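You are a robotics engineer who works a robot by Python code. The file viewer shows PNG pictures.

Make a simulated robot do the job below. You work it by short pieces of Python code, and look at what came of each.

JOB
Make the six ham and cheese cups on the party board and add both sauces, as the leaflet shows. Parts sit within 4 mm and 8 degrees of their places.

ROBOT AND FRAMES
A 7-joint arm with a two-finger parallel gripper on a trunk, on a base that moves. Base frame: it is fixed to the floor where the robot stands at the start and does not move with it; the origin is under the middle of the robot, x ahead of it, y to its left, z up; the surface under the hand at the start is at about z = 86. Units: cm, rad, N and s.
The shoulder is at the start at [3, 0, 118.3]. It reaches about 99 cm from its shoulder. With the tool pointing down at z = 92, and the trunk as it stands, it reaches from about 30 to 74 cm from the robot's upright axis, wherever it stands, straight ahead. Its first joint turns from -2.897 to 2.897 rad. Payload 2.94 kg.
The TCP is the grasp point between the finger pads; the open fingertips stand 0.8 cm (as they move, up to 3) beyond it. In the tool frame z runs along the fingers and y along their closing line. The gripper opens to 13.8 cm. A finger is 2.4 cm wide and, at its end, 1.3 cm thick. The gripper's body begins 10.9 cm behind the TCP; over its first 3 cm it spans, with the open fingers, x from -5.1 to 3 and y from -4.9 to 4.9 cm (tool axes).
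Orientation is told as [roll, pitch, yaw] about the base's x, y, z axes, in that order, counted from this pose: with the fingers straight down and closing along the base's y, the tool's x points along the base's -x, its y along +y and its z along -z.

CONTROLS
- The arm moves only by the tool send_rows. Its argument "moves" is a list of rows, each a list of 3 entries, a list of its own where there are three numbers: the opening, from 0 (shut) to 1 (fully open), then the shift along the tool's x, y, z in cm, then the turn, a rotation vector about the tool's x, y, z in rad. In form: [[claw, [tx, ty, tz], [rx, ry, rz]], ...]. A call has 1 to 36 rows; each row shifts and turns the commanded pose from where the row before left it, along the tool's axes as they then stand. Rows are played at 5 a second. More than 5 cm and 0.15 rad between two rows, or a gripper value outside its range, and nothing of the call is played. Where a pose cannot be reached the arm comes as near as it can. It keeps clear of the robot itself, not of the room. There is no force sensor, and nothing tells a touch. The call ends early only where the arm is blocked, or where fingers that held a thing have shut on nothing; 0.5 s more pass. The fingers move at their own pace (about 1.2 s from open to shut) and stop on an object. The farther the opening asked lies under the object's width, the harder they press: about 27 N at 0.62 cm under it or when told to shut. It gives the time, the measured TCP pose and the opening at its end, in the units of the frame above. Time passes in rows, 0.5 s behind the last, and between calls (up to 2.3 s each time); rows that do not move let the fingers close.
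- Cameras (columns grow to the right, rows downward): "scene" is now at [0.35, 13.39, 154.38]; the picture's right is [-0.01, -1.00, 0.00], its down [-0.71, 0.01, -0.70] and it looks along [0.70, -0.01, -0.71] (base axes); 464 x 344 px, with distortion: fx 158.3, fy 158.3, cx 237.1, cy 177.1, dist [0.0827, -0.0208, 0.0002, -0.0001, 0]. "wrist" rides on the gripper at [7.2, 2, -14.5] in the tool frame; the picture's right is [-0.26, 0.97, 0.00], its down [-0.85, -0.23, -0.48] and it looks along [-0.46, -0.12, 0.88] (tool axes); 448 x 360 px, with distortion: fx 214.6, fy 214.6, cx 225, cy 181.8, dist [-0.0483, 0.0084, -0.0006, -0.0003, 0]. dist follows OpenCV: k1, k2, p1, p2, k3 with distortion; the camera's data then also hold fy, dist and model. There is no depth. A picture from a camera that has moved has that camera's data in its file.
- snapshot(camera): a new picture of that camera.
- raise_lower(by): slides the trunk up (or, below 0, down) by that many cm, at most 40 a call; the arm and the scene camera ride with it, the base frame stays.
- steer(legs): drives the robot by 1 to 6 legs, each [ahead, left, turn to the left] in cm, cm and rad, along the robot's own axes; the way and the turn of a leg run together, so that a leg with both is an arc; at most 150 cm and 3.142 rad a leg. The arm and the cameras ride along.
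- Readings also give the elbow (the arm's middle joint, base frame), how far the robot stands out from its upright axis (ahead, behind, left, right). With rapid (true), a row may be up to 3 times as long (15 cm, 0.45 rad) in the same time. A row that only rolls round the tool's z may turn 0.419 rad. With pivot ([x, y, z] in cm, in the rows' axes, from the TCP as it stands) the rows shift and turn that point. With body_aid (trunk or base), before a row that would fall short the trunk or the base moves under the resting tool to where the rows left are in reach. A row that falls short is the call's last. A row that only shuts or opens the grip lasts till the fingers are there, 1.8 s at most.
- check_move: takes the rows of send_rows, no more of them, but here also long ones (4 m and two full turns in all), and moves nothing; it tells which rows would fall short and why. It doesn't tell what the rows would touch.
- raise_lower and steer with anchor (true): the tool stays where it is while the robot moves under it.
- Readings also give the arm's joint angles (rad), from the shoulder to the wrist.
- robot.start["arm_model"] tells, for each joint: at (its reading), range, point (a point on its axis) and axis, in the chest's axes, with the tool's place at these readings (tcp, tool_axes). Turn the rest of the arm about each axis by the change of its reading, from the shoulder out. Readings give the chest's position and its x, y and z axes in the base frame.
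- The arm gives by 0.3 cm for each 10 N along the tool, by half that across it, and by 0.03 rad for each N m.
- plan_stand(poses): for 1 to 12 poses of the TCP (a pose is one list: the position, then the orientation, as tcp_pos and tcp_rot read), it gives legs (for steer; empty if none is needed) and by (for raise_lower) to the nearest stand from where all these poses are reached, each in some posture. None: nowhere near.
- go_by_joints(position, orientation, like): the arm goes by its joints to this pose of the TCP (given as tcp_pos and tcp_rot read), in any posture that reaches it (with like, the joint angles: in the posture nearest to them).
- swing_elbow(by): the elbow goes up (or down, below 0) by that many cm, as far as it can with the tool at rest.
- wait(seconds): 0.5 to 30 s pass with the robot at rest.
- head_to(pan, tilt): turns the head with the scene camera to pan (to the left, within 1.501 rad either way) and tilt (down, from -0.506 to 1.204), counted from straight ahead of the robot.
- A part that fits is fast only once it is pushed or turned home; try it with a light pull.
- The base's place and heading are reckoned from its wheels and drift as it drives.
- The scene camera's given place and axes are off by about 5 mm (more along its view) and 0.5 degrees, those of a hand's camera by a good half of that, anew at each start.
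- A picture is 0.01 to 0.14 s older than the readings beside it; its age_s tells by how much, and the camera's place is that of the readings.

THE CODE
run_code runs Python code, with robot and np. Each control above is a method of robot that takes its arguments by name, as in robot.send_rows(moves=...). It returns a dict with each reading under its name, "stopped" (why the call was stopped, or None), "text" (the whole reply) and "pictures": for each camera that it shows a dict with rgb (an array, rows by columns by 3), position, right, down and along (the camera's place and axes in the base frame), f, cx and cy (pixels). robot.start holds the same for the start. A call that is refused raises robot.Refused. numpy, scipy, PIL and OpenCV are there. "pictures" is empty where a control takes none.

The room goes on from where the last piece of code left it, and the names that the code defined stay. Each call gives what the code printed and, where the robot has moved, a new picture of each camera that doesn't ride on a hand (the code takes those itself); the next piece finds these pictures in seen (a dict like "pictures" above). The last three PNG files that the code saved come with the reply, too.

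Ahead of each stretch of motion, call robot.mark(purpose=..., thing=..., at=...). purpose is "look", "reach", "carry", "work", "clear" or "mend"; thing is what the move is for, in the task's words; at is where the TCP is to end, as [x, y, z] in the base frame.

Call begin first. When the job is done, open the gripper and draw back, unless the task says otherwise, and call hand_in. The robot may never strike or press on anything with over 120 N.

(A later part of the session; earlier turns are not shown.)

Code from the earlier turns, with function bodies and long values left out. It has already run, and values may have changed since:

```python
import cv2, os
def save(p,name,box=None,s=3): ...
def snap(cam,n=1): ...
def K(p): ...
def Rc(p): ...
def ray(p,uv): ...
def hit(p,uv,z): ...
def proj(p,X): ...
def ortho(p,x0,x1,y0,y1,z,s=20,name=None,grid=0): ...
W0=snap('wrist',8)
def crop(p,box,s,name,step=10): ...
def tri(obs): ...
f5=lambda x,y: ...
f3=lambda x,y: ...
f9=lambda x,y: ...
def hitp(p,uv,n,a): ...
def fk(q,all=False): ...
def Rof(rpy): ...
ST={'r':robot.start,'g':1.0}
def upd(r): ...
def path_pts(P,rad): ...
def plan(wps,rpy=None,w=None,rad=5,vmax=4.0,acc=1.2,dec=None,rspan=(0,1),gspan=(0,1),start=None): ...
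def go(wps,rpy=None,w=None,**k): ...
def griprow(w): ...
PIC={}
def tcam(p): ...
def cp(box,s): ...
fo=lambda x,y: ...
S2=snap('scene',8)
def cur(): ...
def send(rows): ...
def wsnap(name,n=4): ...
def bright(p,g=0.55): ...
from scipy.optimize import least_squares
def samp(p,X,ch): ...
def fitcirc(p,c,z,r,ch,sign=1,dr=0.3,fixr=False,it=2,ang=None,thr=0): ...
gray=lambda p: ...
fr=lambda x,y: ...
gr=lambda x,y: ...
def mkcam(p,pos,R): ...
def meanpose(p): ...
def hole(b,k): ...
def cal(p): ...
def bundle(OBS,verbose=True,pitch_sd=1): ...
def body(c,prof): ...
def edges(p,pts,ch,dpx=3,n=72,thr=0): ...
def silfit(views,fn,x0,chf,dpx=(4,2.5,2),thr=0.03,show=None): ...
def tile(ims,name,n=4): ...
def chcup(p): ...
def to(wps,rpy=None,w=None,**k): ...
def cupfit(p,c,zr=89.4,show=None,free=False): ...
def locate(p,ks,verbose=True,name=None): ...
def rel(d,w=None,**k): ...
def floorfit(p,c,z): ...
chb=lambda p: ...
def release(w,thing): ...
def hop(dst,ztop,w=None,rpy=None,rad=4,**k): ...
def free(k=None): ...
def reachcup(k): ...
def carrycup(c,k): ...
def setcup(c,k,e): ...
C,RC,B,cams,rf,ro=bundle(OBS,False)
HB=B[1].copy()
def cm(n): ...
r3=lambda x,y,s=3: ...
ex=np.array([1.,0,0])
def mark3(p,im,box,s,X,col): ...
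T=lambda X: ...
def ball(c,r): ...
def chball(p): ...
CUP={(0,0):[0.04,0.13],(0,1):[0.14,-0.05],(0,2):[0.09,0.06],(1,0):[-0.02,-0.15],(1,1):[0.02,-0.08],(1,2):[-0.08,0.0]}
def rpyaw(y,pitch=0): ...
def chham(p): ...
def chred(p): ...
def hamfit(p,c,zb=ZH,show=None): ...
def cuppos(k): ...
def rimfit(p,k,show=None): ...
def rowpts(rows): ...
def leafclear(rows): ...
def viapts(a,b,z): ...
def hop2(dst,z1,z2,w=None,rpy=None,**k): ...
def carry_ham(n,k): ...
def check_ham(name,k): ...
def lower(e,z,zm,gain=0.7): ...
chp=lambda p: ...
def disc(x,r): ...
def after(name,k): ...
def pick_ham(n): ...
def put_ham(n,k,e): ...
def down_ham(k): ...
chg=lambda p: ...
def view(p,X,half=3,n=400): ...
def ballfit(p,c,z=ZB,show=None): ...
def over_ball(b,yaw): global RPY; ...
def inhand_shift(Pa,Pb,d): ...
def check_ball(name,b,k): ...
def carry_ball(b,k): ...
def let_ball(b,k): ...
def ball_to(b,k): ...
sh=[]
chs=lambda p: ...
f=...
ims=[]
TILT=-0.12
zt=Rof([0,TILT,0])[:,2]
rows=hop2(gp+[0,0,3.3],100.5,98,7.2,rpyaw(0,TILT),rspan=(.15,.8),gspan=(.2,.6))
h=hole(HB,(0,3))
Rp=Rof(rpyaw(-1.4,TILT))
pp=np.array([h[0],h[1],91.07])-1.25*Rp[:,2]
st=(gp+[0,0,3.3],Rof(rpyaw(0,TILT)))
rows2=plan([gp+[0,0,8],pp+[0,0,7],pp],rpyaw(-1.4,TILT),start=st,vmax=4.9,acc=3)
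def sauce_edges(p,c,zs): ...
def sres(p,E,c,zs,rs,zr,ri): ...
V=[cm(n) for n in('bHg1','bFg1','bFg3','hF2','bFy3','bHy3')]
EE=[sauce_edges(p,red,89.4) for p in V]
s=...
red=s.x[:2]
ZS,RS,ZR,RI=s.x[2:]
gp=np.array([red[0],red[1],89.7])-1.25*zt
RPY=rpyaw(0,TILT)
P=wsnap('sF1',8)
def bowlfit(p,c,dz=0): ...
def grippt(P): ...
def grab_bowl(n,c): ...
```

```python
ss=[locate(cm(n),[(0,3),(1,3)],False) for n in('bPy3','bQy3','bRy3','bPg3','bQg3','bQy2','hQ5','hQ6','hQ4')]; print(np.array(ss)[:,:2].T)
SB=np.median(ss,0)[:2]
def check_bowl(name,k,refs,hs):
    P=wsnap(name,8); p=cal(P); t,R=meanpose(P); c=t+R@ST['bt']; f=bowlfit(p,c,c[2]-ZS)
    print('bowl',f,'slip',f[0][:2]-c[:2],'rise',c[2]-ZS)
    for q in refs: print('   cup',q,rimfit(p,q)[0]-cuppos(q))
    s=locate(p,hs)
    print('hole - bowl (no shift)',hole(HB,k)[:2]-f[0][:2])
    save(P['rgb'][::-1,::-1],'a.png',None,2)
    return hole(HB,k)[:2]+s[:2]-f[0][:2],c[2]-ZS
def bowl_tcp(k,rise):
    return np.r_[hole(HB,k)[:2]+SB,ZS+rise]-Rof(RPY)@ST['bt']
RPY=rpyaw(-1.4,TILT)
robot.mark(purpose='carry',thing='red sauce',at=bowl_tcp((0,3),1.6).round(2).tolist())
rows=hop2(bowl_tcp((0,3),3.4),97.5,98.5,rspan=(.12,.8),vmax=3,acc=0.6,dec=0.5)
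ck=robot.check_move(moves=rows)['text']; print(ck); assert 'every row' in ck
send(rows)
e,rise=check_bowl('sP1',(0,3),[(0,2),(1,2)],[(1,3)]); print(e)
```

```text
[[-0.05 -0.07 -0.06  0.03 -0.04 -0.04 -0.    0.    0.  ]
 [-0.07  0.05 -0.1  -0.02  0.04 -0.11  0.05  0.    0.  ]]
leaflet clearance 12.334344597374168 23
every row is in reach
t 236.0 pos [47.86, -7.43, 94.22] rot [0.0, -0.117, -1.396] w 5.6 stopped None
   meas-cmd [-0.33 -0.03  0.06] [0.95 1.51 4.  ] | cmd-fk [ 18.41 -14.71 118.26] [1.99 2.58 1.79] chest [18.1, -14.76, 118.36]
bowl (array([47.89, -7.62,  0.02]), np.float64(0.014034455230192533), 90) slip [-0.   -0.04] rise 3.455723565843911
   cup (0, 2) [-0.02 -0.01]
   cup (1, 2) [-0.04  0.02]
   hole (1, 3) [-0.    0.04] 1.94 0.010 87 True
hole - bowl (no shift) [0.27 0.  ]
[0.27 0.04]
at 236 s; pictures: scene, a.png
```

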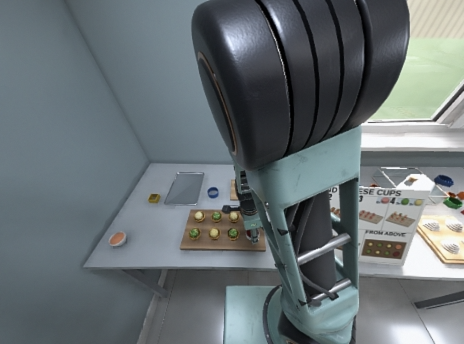

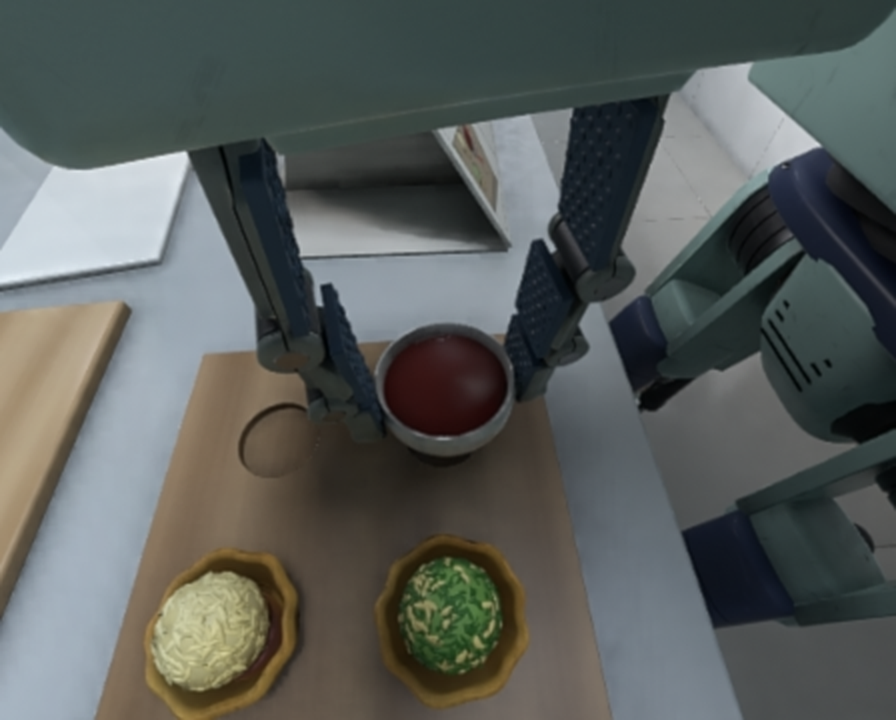

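```python
def set_bowl(e,rise):
    p0=cur()[0]; dz=1.5-rise
    send(plan([p0+[e[0],e[1],dz*.35],p0+[e[0],e[1],dz]],acc=0.3,rad=0.5))
set_bowl([0.19,0.02],rise)
e,rise=check_bowl('sQ1',(0,3),[(0,2),(1,2)],[(1,3)]); print(e)
```

```text
t 237.3 pos [48.13, -7.51, 92.47] rot [0.001, -0.117, -1.398] w 5.6 stopped None
   meas-cmd [-0.25 -0.13  0.27] [1.12 0.53 2.12] | cmd-fk [ 18.36 -14.58 118.06] [0.51 3.5  0.6 ] chest [17.98, -14.69, 118.35]
bowl (array([48.15, -7.67,  0.03]), np.float64(0.01644549946496965), 90) slip [-0.   -0.04] rise 1.7590389118588234
   cup (0, 2) [-0.03 -0.06]
   cup (1, 2) [-0.07  0.01]
   hole (1, 3) [-0.05  0.01] 1.95 0.010 83 True
hole - bowl (no shift) [0.01 0.06]
[-0.03  0.07]
at 237 s; pictures: scene, a.png
```

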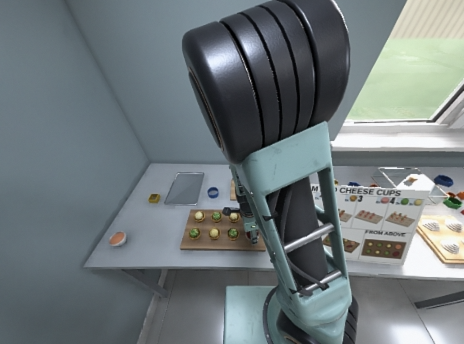

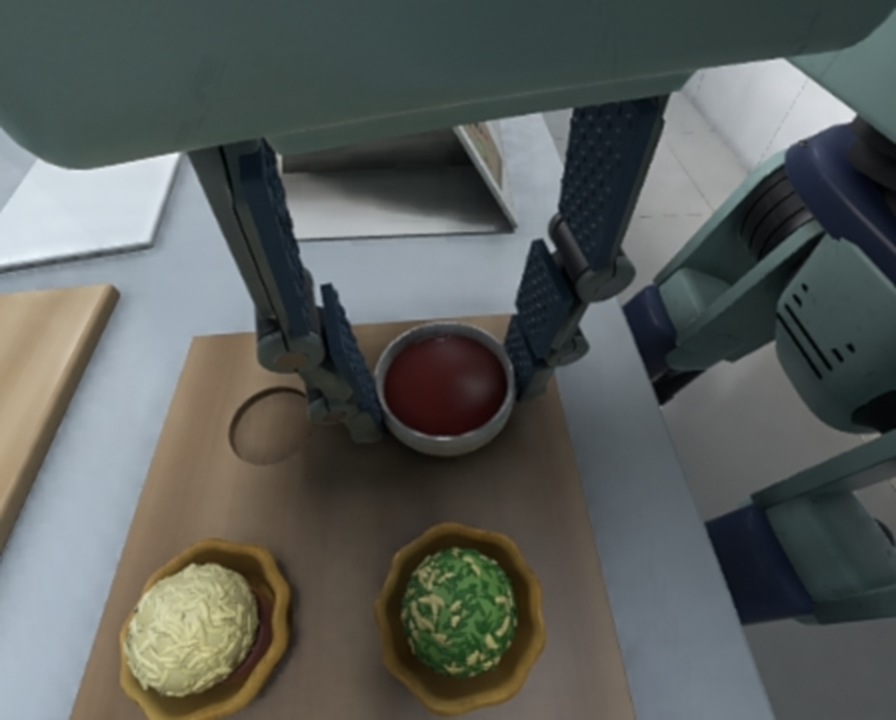

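```python
release(7.2,'red sauce')
e,rise=check_bowl('sR1',(0,3),[],[(1,3)]); print(e)
# scene picture S2 (stand A), corrected by recesses known from the wrist camera
from scipy.ndimage import center_of_mass
def blob(p,X,ch,r=7):
    u=proj(p,X); 
    for _ in range(3):
        yy,xx=np.mgrid[:ch.shape[0],:ch.shape[1]]; m=(np.hypot(xx-u[0],yy-u[1])<r); lo,hi=np.percentile(ch[m],[10,90]); wgt=np.clip((ch-lo)/(hi-lo)-.3,0,.4)*m; u=np.array(center_of_mass(wgt)[::-1])
    return u
S5=snap('scene',8)
for nm,p,dy in (('S2',S2,0.18),('S5',S5,0)):
    f=p['rgb'].astype(float)
    o=hit(p,blob(p,[48.3,47.2,89.05],f[...,0]-f[...,2],9),89.1); b=hit(p,blob(p,[73.3,11.6,87.6],f[...,2]-f[...,0],9),87.65)
    print(nm,o,b,'->',o[:2]+np.array([73.27,11.62+.18])-b[:2])
print(hit(S2,(165.3,258.5),86.35),hit(S2,(196,161),86.35))
ortho(S5,35,80,-15,62,86.35,16,'b.png',5)
```

```text
t 238.0 pos [48.11, -7.45, 92.03] rot [0.001, -0.117, -1.398] w 7.26 stopped None
   meas-cmd [-0.27 -0.07 -0.17] [1.12 0.53 2.12] | cmd-fk [ 18.34 -14.65 118.4 ] [0.44 1.15 2.68] chest [18.03, -14.69, 118.31]
bowl (array([48.13, -7.91,  0.1 ]), np.float64(0.015610983765650843), 90) slip [-0.02 -0.29] rise 1.2508121923979587
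   hole (1, 3) [-0.05  0.1 ] 1.91 0.020 76 False
hole - bowl (no shift) [0.03 0.3 ]
[0.03 0.3 ]
S2 [48.48 47.36 89.1 ] [72.78 11.3  87.65] -> [48.97 47.86]
S5 [48.72 47.22 89.1 ] [72.86 11.11 87.65] -> [49.13 47.91]
[38.94 55.39 86.35] [98.69 53.84 86.35]
at 238 s; pictures: scene, a.png, b.png
```

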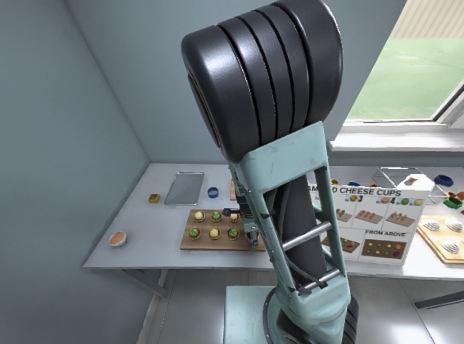

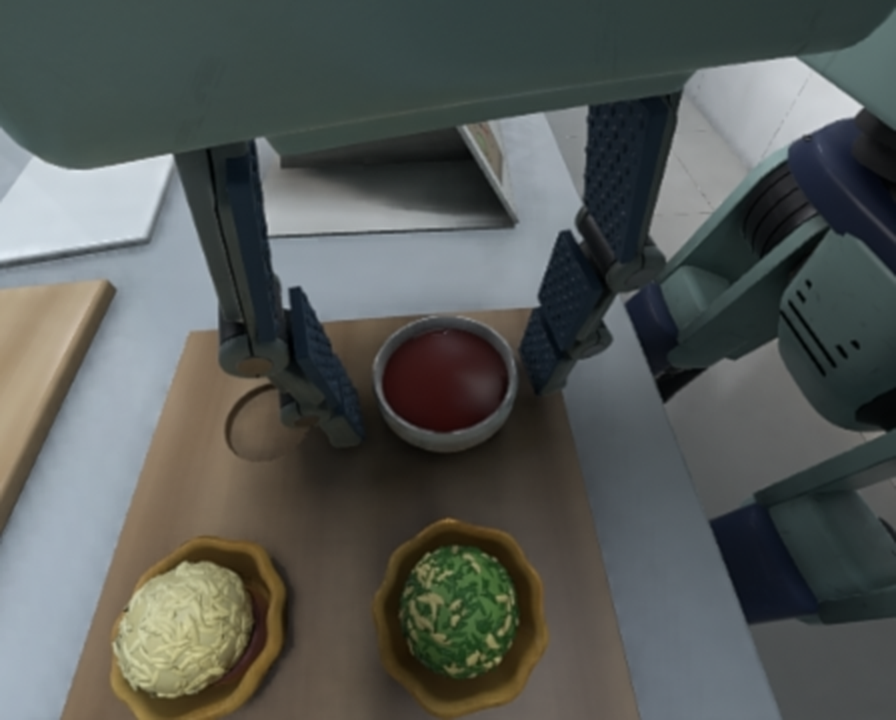

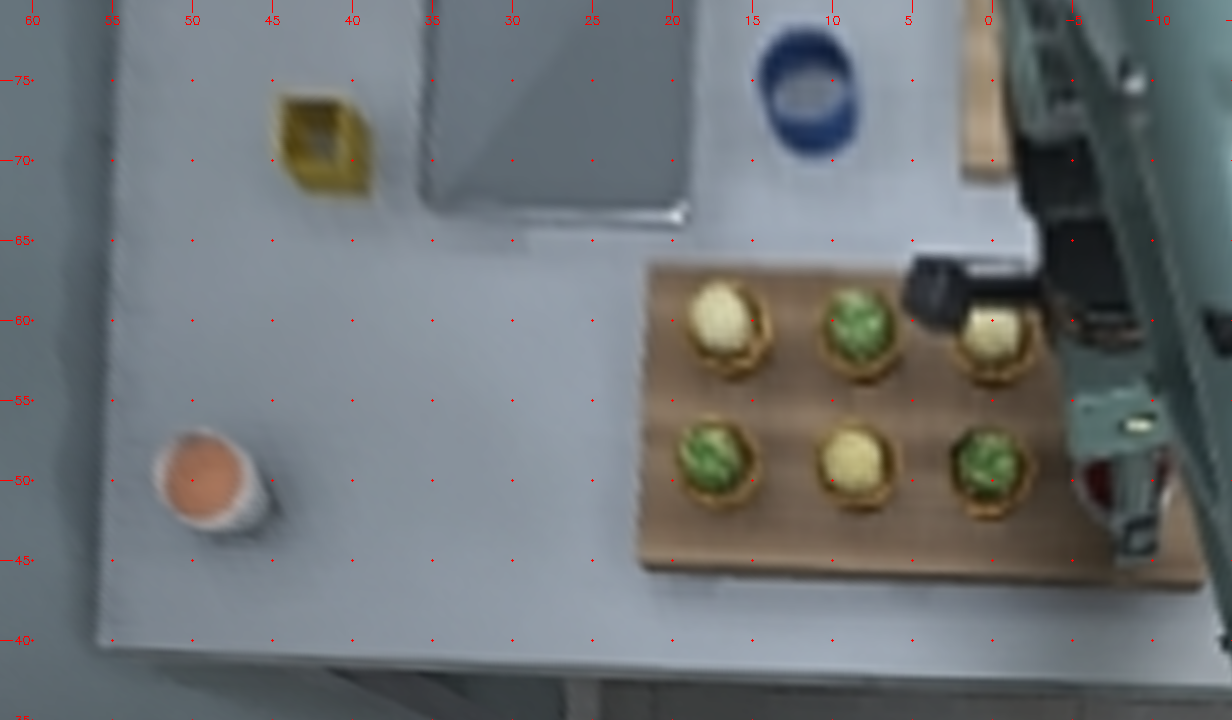

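```python
print(bowlfit(cm('sR1'),hole(HB,(0,3)),1.72),hole(HB,(0,3)))
org=np.array([48.85,47.8]); RPY=rpyaw(0); OFF=np.array([-0.2,-0.08,-0.04])
robot.mark(purpose='reach',thing='orange sauce',at=[48.85,47.8,90.75])
rows=hop([*org,94.6],(101.5,99),7.2,rspan=(.14,.7),vmax=4,dec=0.5)
ck=robot.check_move(moves=rows)['text']; print(len(rows),ck); assert 'every row' in ck
send(rows)
P=wsnap('sF2',8); save(P['rgb'][::-1,::-1],'a.png',None,2)
f=bowlfit(cal(P),org); f=bowlfit(cal(P),f[0]); print(f,grippt(P))
```

```text
(array([48.14, -7.62,  0.02]), np.float64(0.016319323704460986), 90) [48.16 -7.61 88.46]
25 every row is in reach
t 243.4 pos [48.84, 47.86, 94.58] rot [0.002, -0.002, 0.004] w 7.26 stopped None
   meas-cmd [-0.21 -0.02 -0.06] [ 0. -1.  4.] | cmd-fk [ 18.24 -14.55 118.34] [-0.13 -0.55  0.95] chest [18.28, -14.79, 118.27]
(array([48.07, 47.99,  0.05]), np.float64(0.013044455855234283), 90) [48.82 47.81 93.34]
at 243 s; pictures: scene, a.png
```

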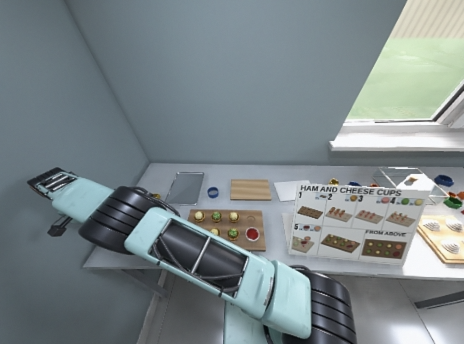

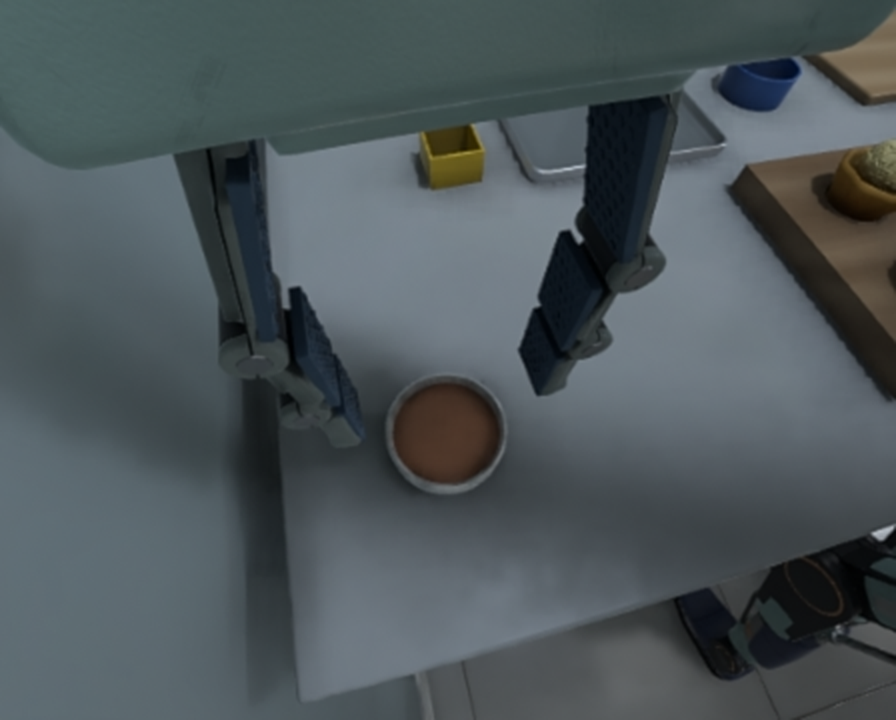

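```python
org=f[0][:2]
def ringfit(p,c,z):
    th=np.linspace(0,2*np.pi,90,endpoint=False); g=p['rgb'][...,2].astype(float)
    return fitcirc(p,c,z,2.78,g,-1,0.2,it=3)[:3]
print(ringfit(cm('sF2'),org,89.55),org,ringfit(cm('sF1'),red,89.55),ringfit(cm('sR1'),hole(HB,(0,3)),89.55+1.72))
grab_bowl(2,org)
print(ringfit(cm('sG2'),org,89.55))
```

```text
(array([48.07, 47.99, 89.55]), np.float64(2.913902954607119), np.float64(0.03894342107828441)) [48.07 47.99] (array([ 90.44, -20.44,  89.55]), np.float64(2.8677691867048907), np.float64(0.01806372475970308)) (array([48.13, -7.74, 91.27]), np.float64(2.8060912745845905), np.float64(0.019771851843273902))
t 244.8 pos [48.2, 48.06, 90.63] rot [0.003, -0.002, 0.004] w 7.26 stopped None
   meas-cmd [-0.21  0.03 -0.17] [ 1. -1.  4.] | cmd-fk [ 18.21 -14.67 118.29] [ 1.86 -0.16  2.86] chest [18.29, -14.78, 118.27]
(array([48.01, 48.  ,  0.05]), np.float64(0.015579892449731014), 90) [48.24 48.02 89.46]
t 245.6 pos [48.2, 48.06, 90.65] rot [0.003, -0.002, 0.004] w 5.64 stopped None
   meas-cmd [-0.21  0.03 -0.15] [ 1. -1.  4.] | cmd-fk [ 18.22 -14.6  118.35] [0.08 0.62 2.39] chest [18.28, -14.78, 118.27]
(array([48.01, 48.02,  0.05]), np.float64(0.0172974469822611), 89) [48.24 48.02 89.48]
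(array([48.09, 47.95, 89.55]), np.float64(2.8694087749210113), np.float64(0.03109069700894551))
at 246 s; pictures: scene, a.png
```

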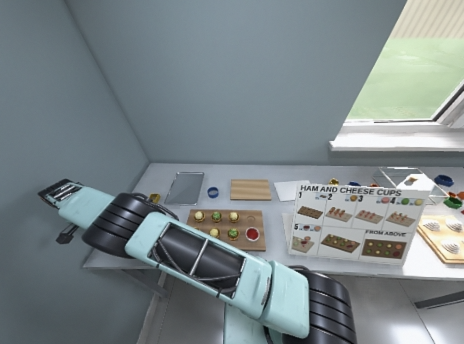

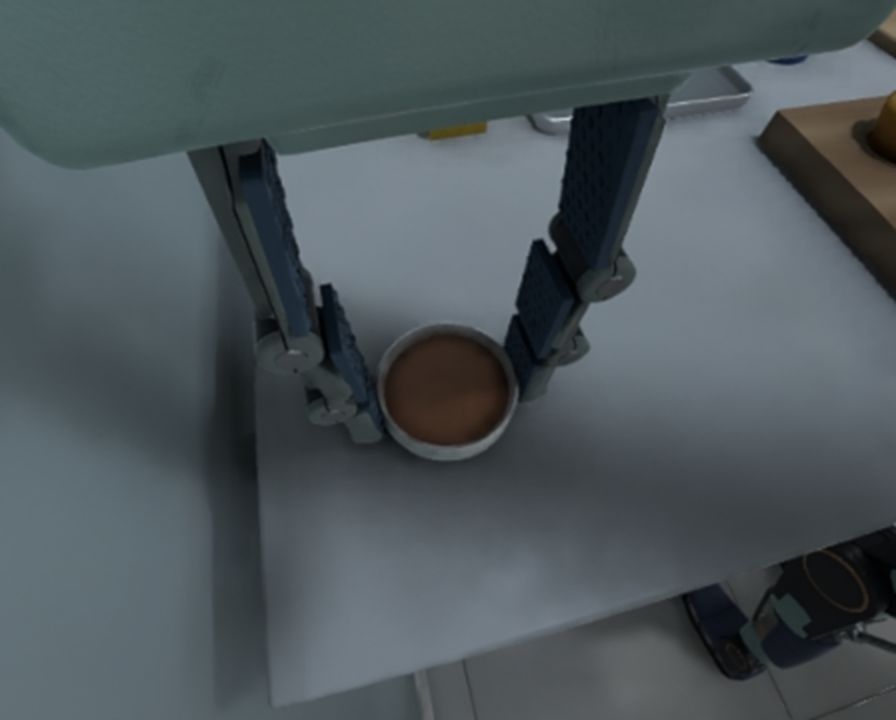

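```python
RPY=rpyaw(-0.7); OFF=np.array([-0.22,-0.04,-0.04])
robot.mark(purpose='carry',thing='orange sauce',at=bowl_tcp((1,3),1.7).round(2).tolist())
rows=hop(bowl_tcp((1,3),3.5),(100.5,101.5),rspan=(.3,.8),vmax=3.4,acc=0.6,dec=0.45)
ck=robot.check_move(moves=rows)['text']; print(len(rows),ck); assert 'every row' in ck and len(rows)<=36
send(rows)
e,rise=check_bowl('sP2',(1,3),[(0,2),(1,2)],[]); print(e)
p=cm('sP2'); h=hole(HB,(1,3))
print('red',bowlfit(p,hole(HB,(0,3)),1.72)[0][:2]-hole(HB,(0,3))[:2])
a0=np.arctan2(*(p['position']-h)[1::-1])
f=fitcirc(p,h,h[2],1.95,gray(p),1,0.28,fixr=True,it=3,ang=np.linspace(a0-.8,a0+.8,40)); print(f[0]-h,f[2:4])
```

```text
28 every row is in reach
t 251.7 pos [56.28, -8.02, 94.31] rot [0.002, 0.001, -0.699] w 5.64 stopped None
   meas-cmd [-0.24 -0.09  0.04] [0.17 0.48 1.  ] | cmd-fk [ 18.36 -14.62 118.34] [ 0.88  0.88 -1.79] chest [18.18, -14.7, 118.37]
bowl (array([56.06, -7.88,  0.06]), np.float64(0.017124526052380684), 90) slip [0.   0.01] rise 3.563512277735029
   cup (0, 2) [-0.   -0.15]
   cup (1, 2) [ 0.   -0.05]
hole - bowl (no shift) [0.11 0.06]
[0.11 0.06]
red [-0.06 -0.17]
[0.17 0.31 0.  ] (np.float64(0.04128372218110177), np.int64(35))
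at 252 s; pictures: scene, a.png
```

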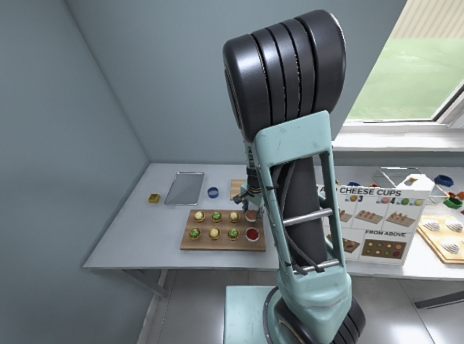

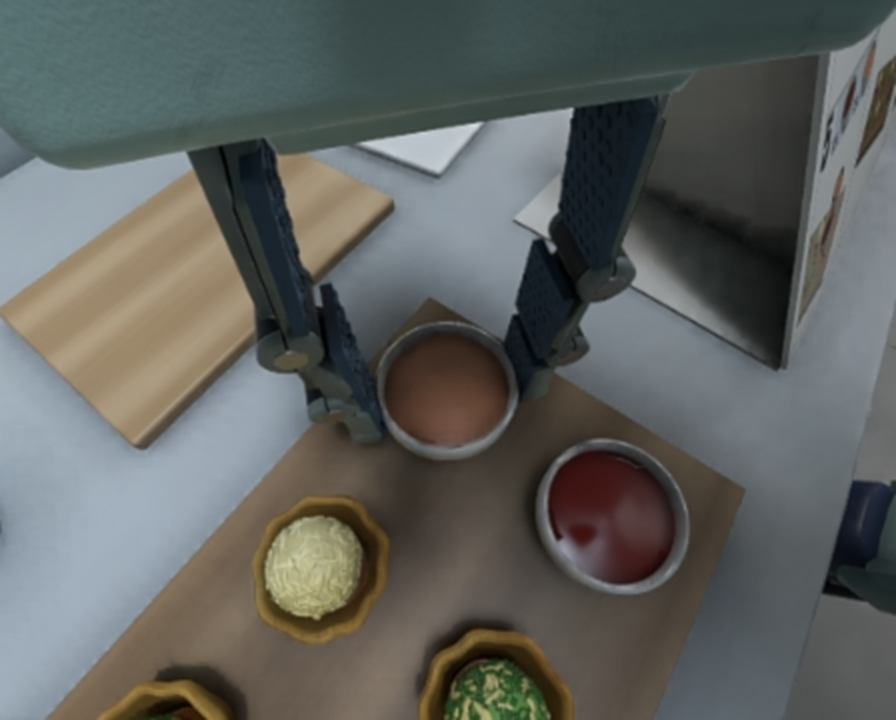

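```python
set_bowl([0.06,-0.02],rise-0.12)
e,rise=check_bowl('sQ2',(1,3),[(0,2),(1,2)],[]); print(e)
p=cm('sQ2'); print('red',bowlfit(p,hole(HB,(0,3)),1.72)[0][:2]-hole(HB,(0,3))[:2])
```

```text
t 253.0 pos [56.41, -8.0, 92.44] rot [0.003, 0.0, -0.697] w 5.64 stopped None
   meas-cmd [-0.17 -0.05  0.11] [ 0.3  -0.93  3.  ] | cmd-fk [ 18.33 -14.73 118.15] [1.31 2.06 2.45] chest [18.12, -14.66, 118.32]
bowl (array([56.27, -7.84,  0.06]), np.float64(0.020495419385194058), 90) slip [0.01 0.  ] rise 1.7372086001678895
   cup (0, 2) [ 0.05 -0.11]
   cup (1, 2) [ 0.03 -0.05]
hole - bowl (no shift) [-0.1   0.02]
[-0.1   0.02]
red [ 0.04 -0.1 ]
at 253 s; pictures: scene, a.png
```

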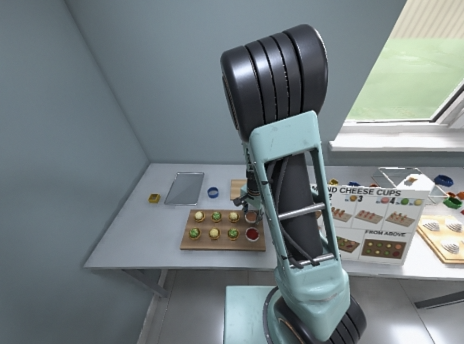

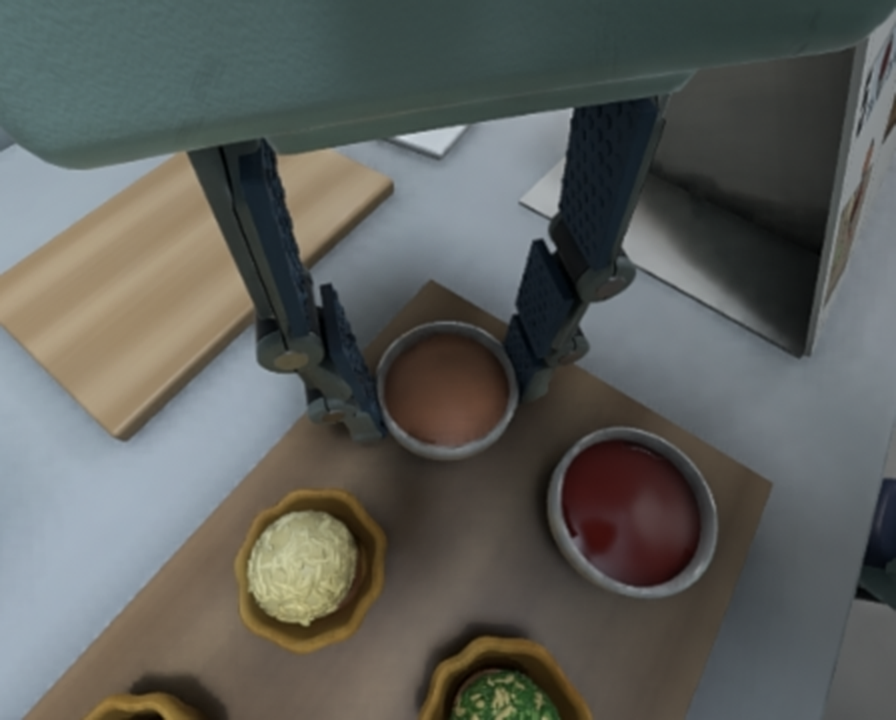

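```python
robot.mark(purpose='clear',thing='orange sauce',at=[59,-2,112])
send([griprow(7.2)])
p0=cur()[0]+OFF; RPY=rpyaw(0.0)
send(to([[p0[0],p0[1],103],[59,-2,112]],RPY,13.8,rad=4,rspan=(.3,1),gspan=(.3,.95),vmax=3,acc=0.8,dec=0.7))
P=wsnap('END',8); p=cal(P)
save(P['rgb'][::-1,::-1],'a.png',None,3)
ortho(p,40,65,-16,24,91,34,'b.png')
for k in sorted(CUP):
    g=rimfit(p,k)[0]; b=ballfit(p,g,91.35)[0]; h=hole(HB,k)[:2]
    print(k,'cup',g-h,'ball',b[:2]-h,'ball-cup',b[:2]-g)
for k in [(0,3),(1,3)]: print(k,bowlfit(p,hole(HB,k),1.72)[0]-[*hole(HB,k)[:2],0])
S6=snap('scene',6); save(S6,'c.png',(70,140,464,290),3.5)
```

```text
t 253.8 pos [56.35, -8.02, 92.15] rot [0.003, 0.0, -0.697] w 7.14 stopped None
   meas-cmd [-0.23 -0.07 -0.18] [ 0.3  -0.93  3.  ] | cmd-fk [ 18.24 -14.72 118.38] [ 2.18 -1.83  1.49] chest [18.18, -14.75, 118.27]
t 256.7 pos [59.04, -1.79, 111.86] rot [0.005, -0.003, 0.0] w 13.78 stopped None
   meas-cmd [-0.18  0.17 -0.18] [ 3.   -2.    0.01] | cmd-fk [ 18.38 -14.82 118.43] [ 3.42 -0.31  1.42] chest [18.17, -14.76, 118.28]
(0, 0) cup [ 0.13 -0.03] ball [ 0.06 -0.01] ball-cup [-0.07  0.02]
(0, 1) cup [ 0.22 -0.18] ball [ 0.02 -0.05] ball-cup [-0.2   0.13]
(0, 2) cup [ 0.16 -0.01] ball [ 0.19 -0.04] ball-cup [ 0.03 -0.03]
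(1, 0) cup [ 0.06 -0.29] ball [ 0.07 -0.08] ball-cup [0.02 0.21]
(1, 1) cup [ 0.1  -0.16] ball [ 0.12 -0.08] ball-cup [0.02 0.09]
(1, 2) cup [-0.01 -0.05] ball [0.11 0.01] ball-cup [0.12 0.06]
(0, 3) [ 0.04 -0.09 -0.01]
(1, 3) [ 0.13 -0.06  0.06]
at 257 s; pictures: scene, a.png, b.png, c.png
```

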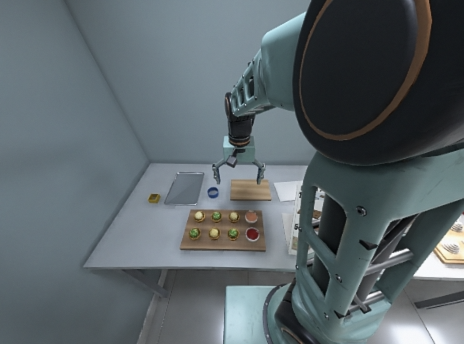

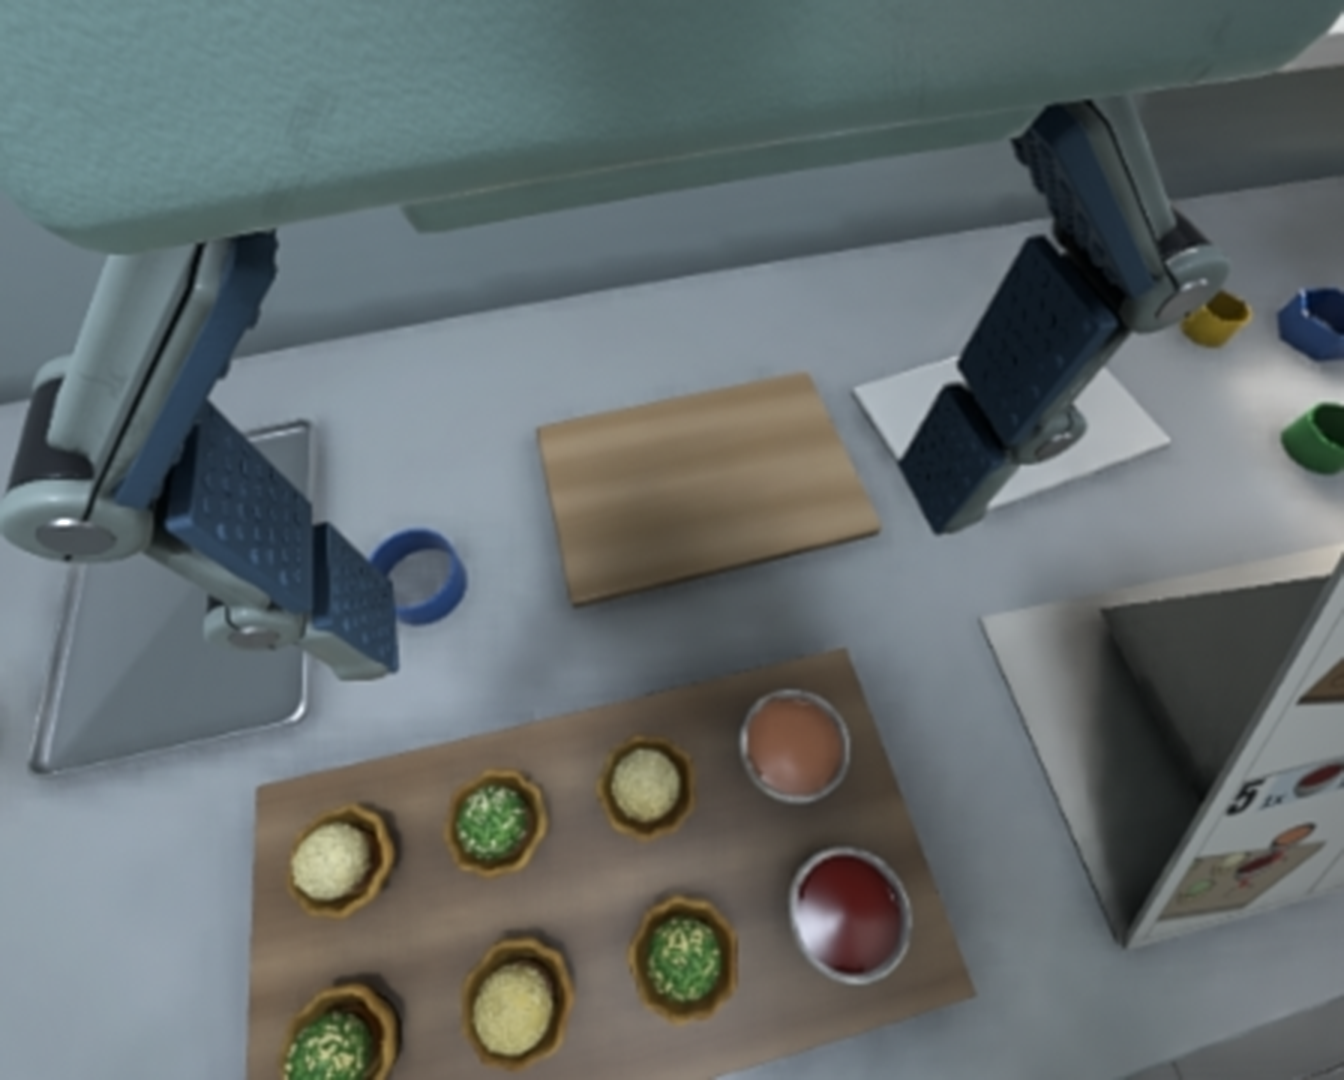

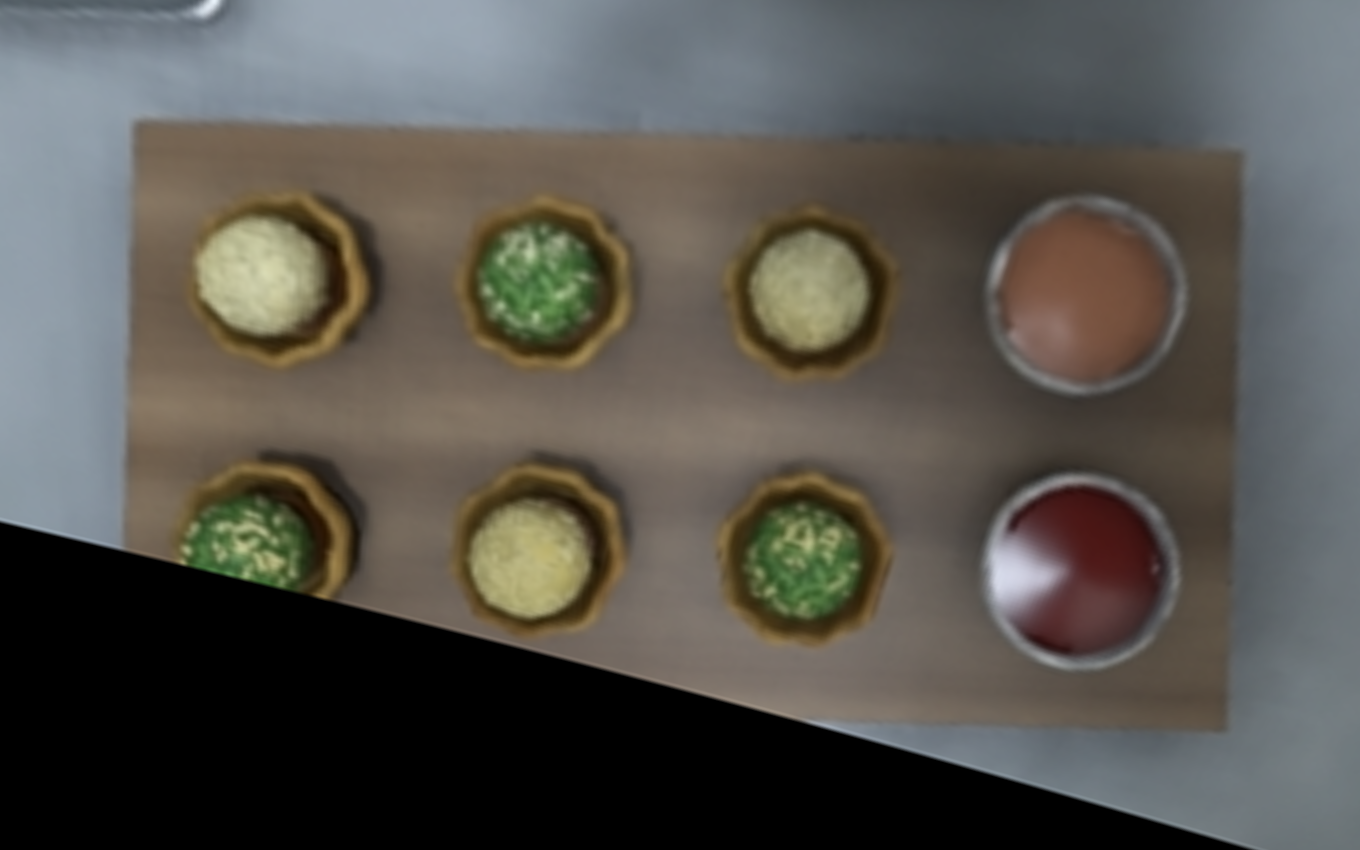

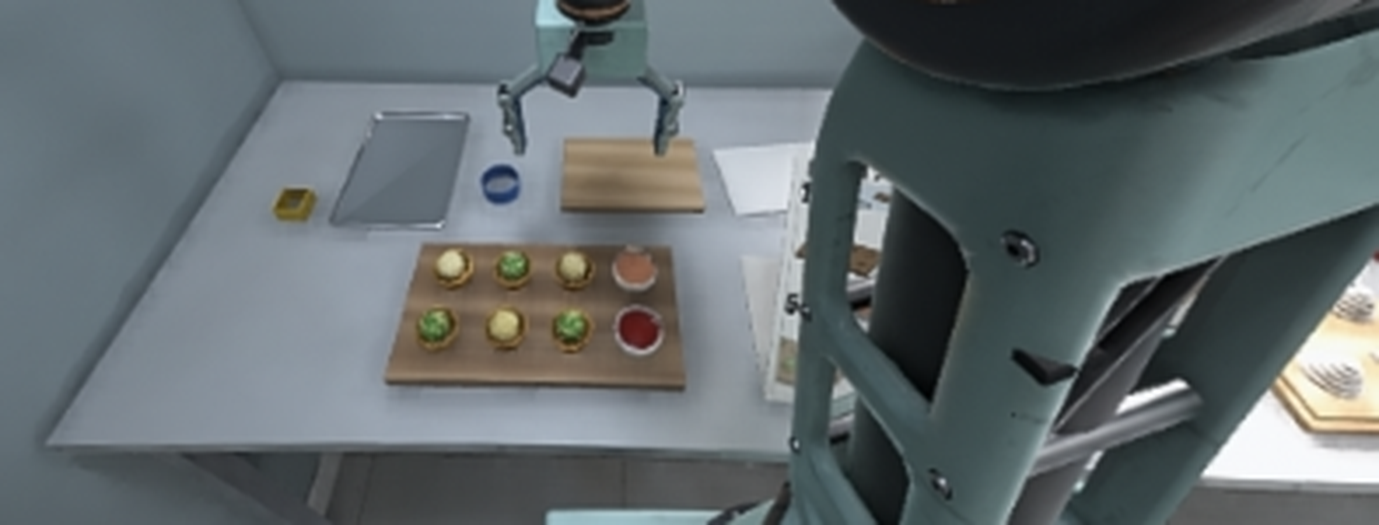

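Request:
hand_in()

```text
Handed in.
```

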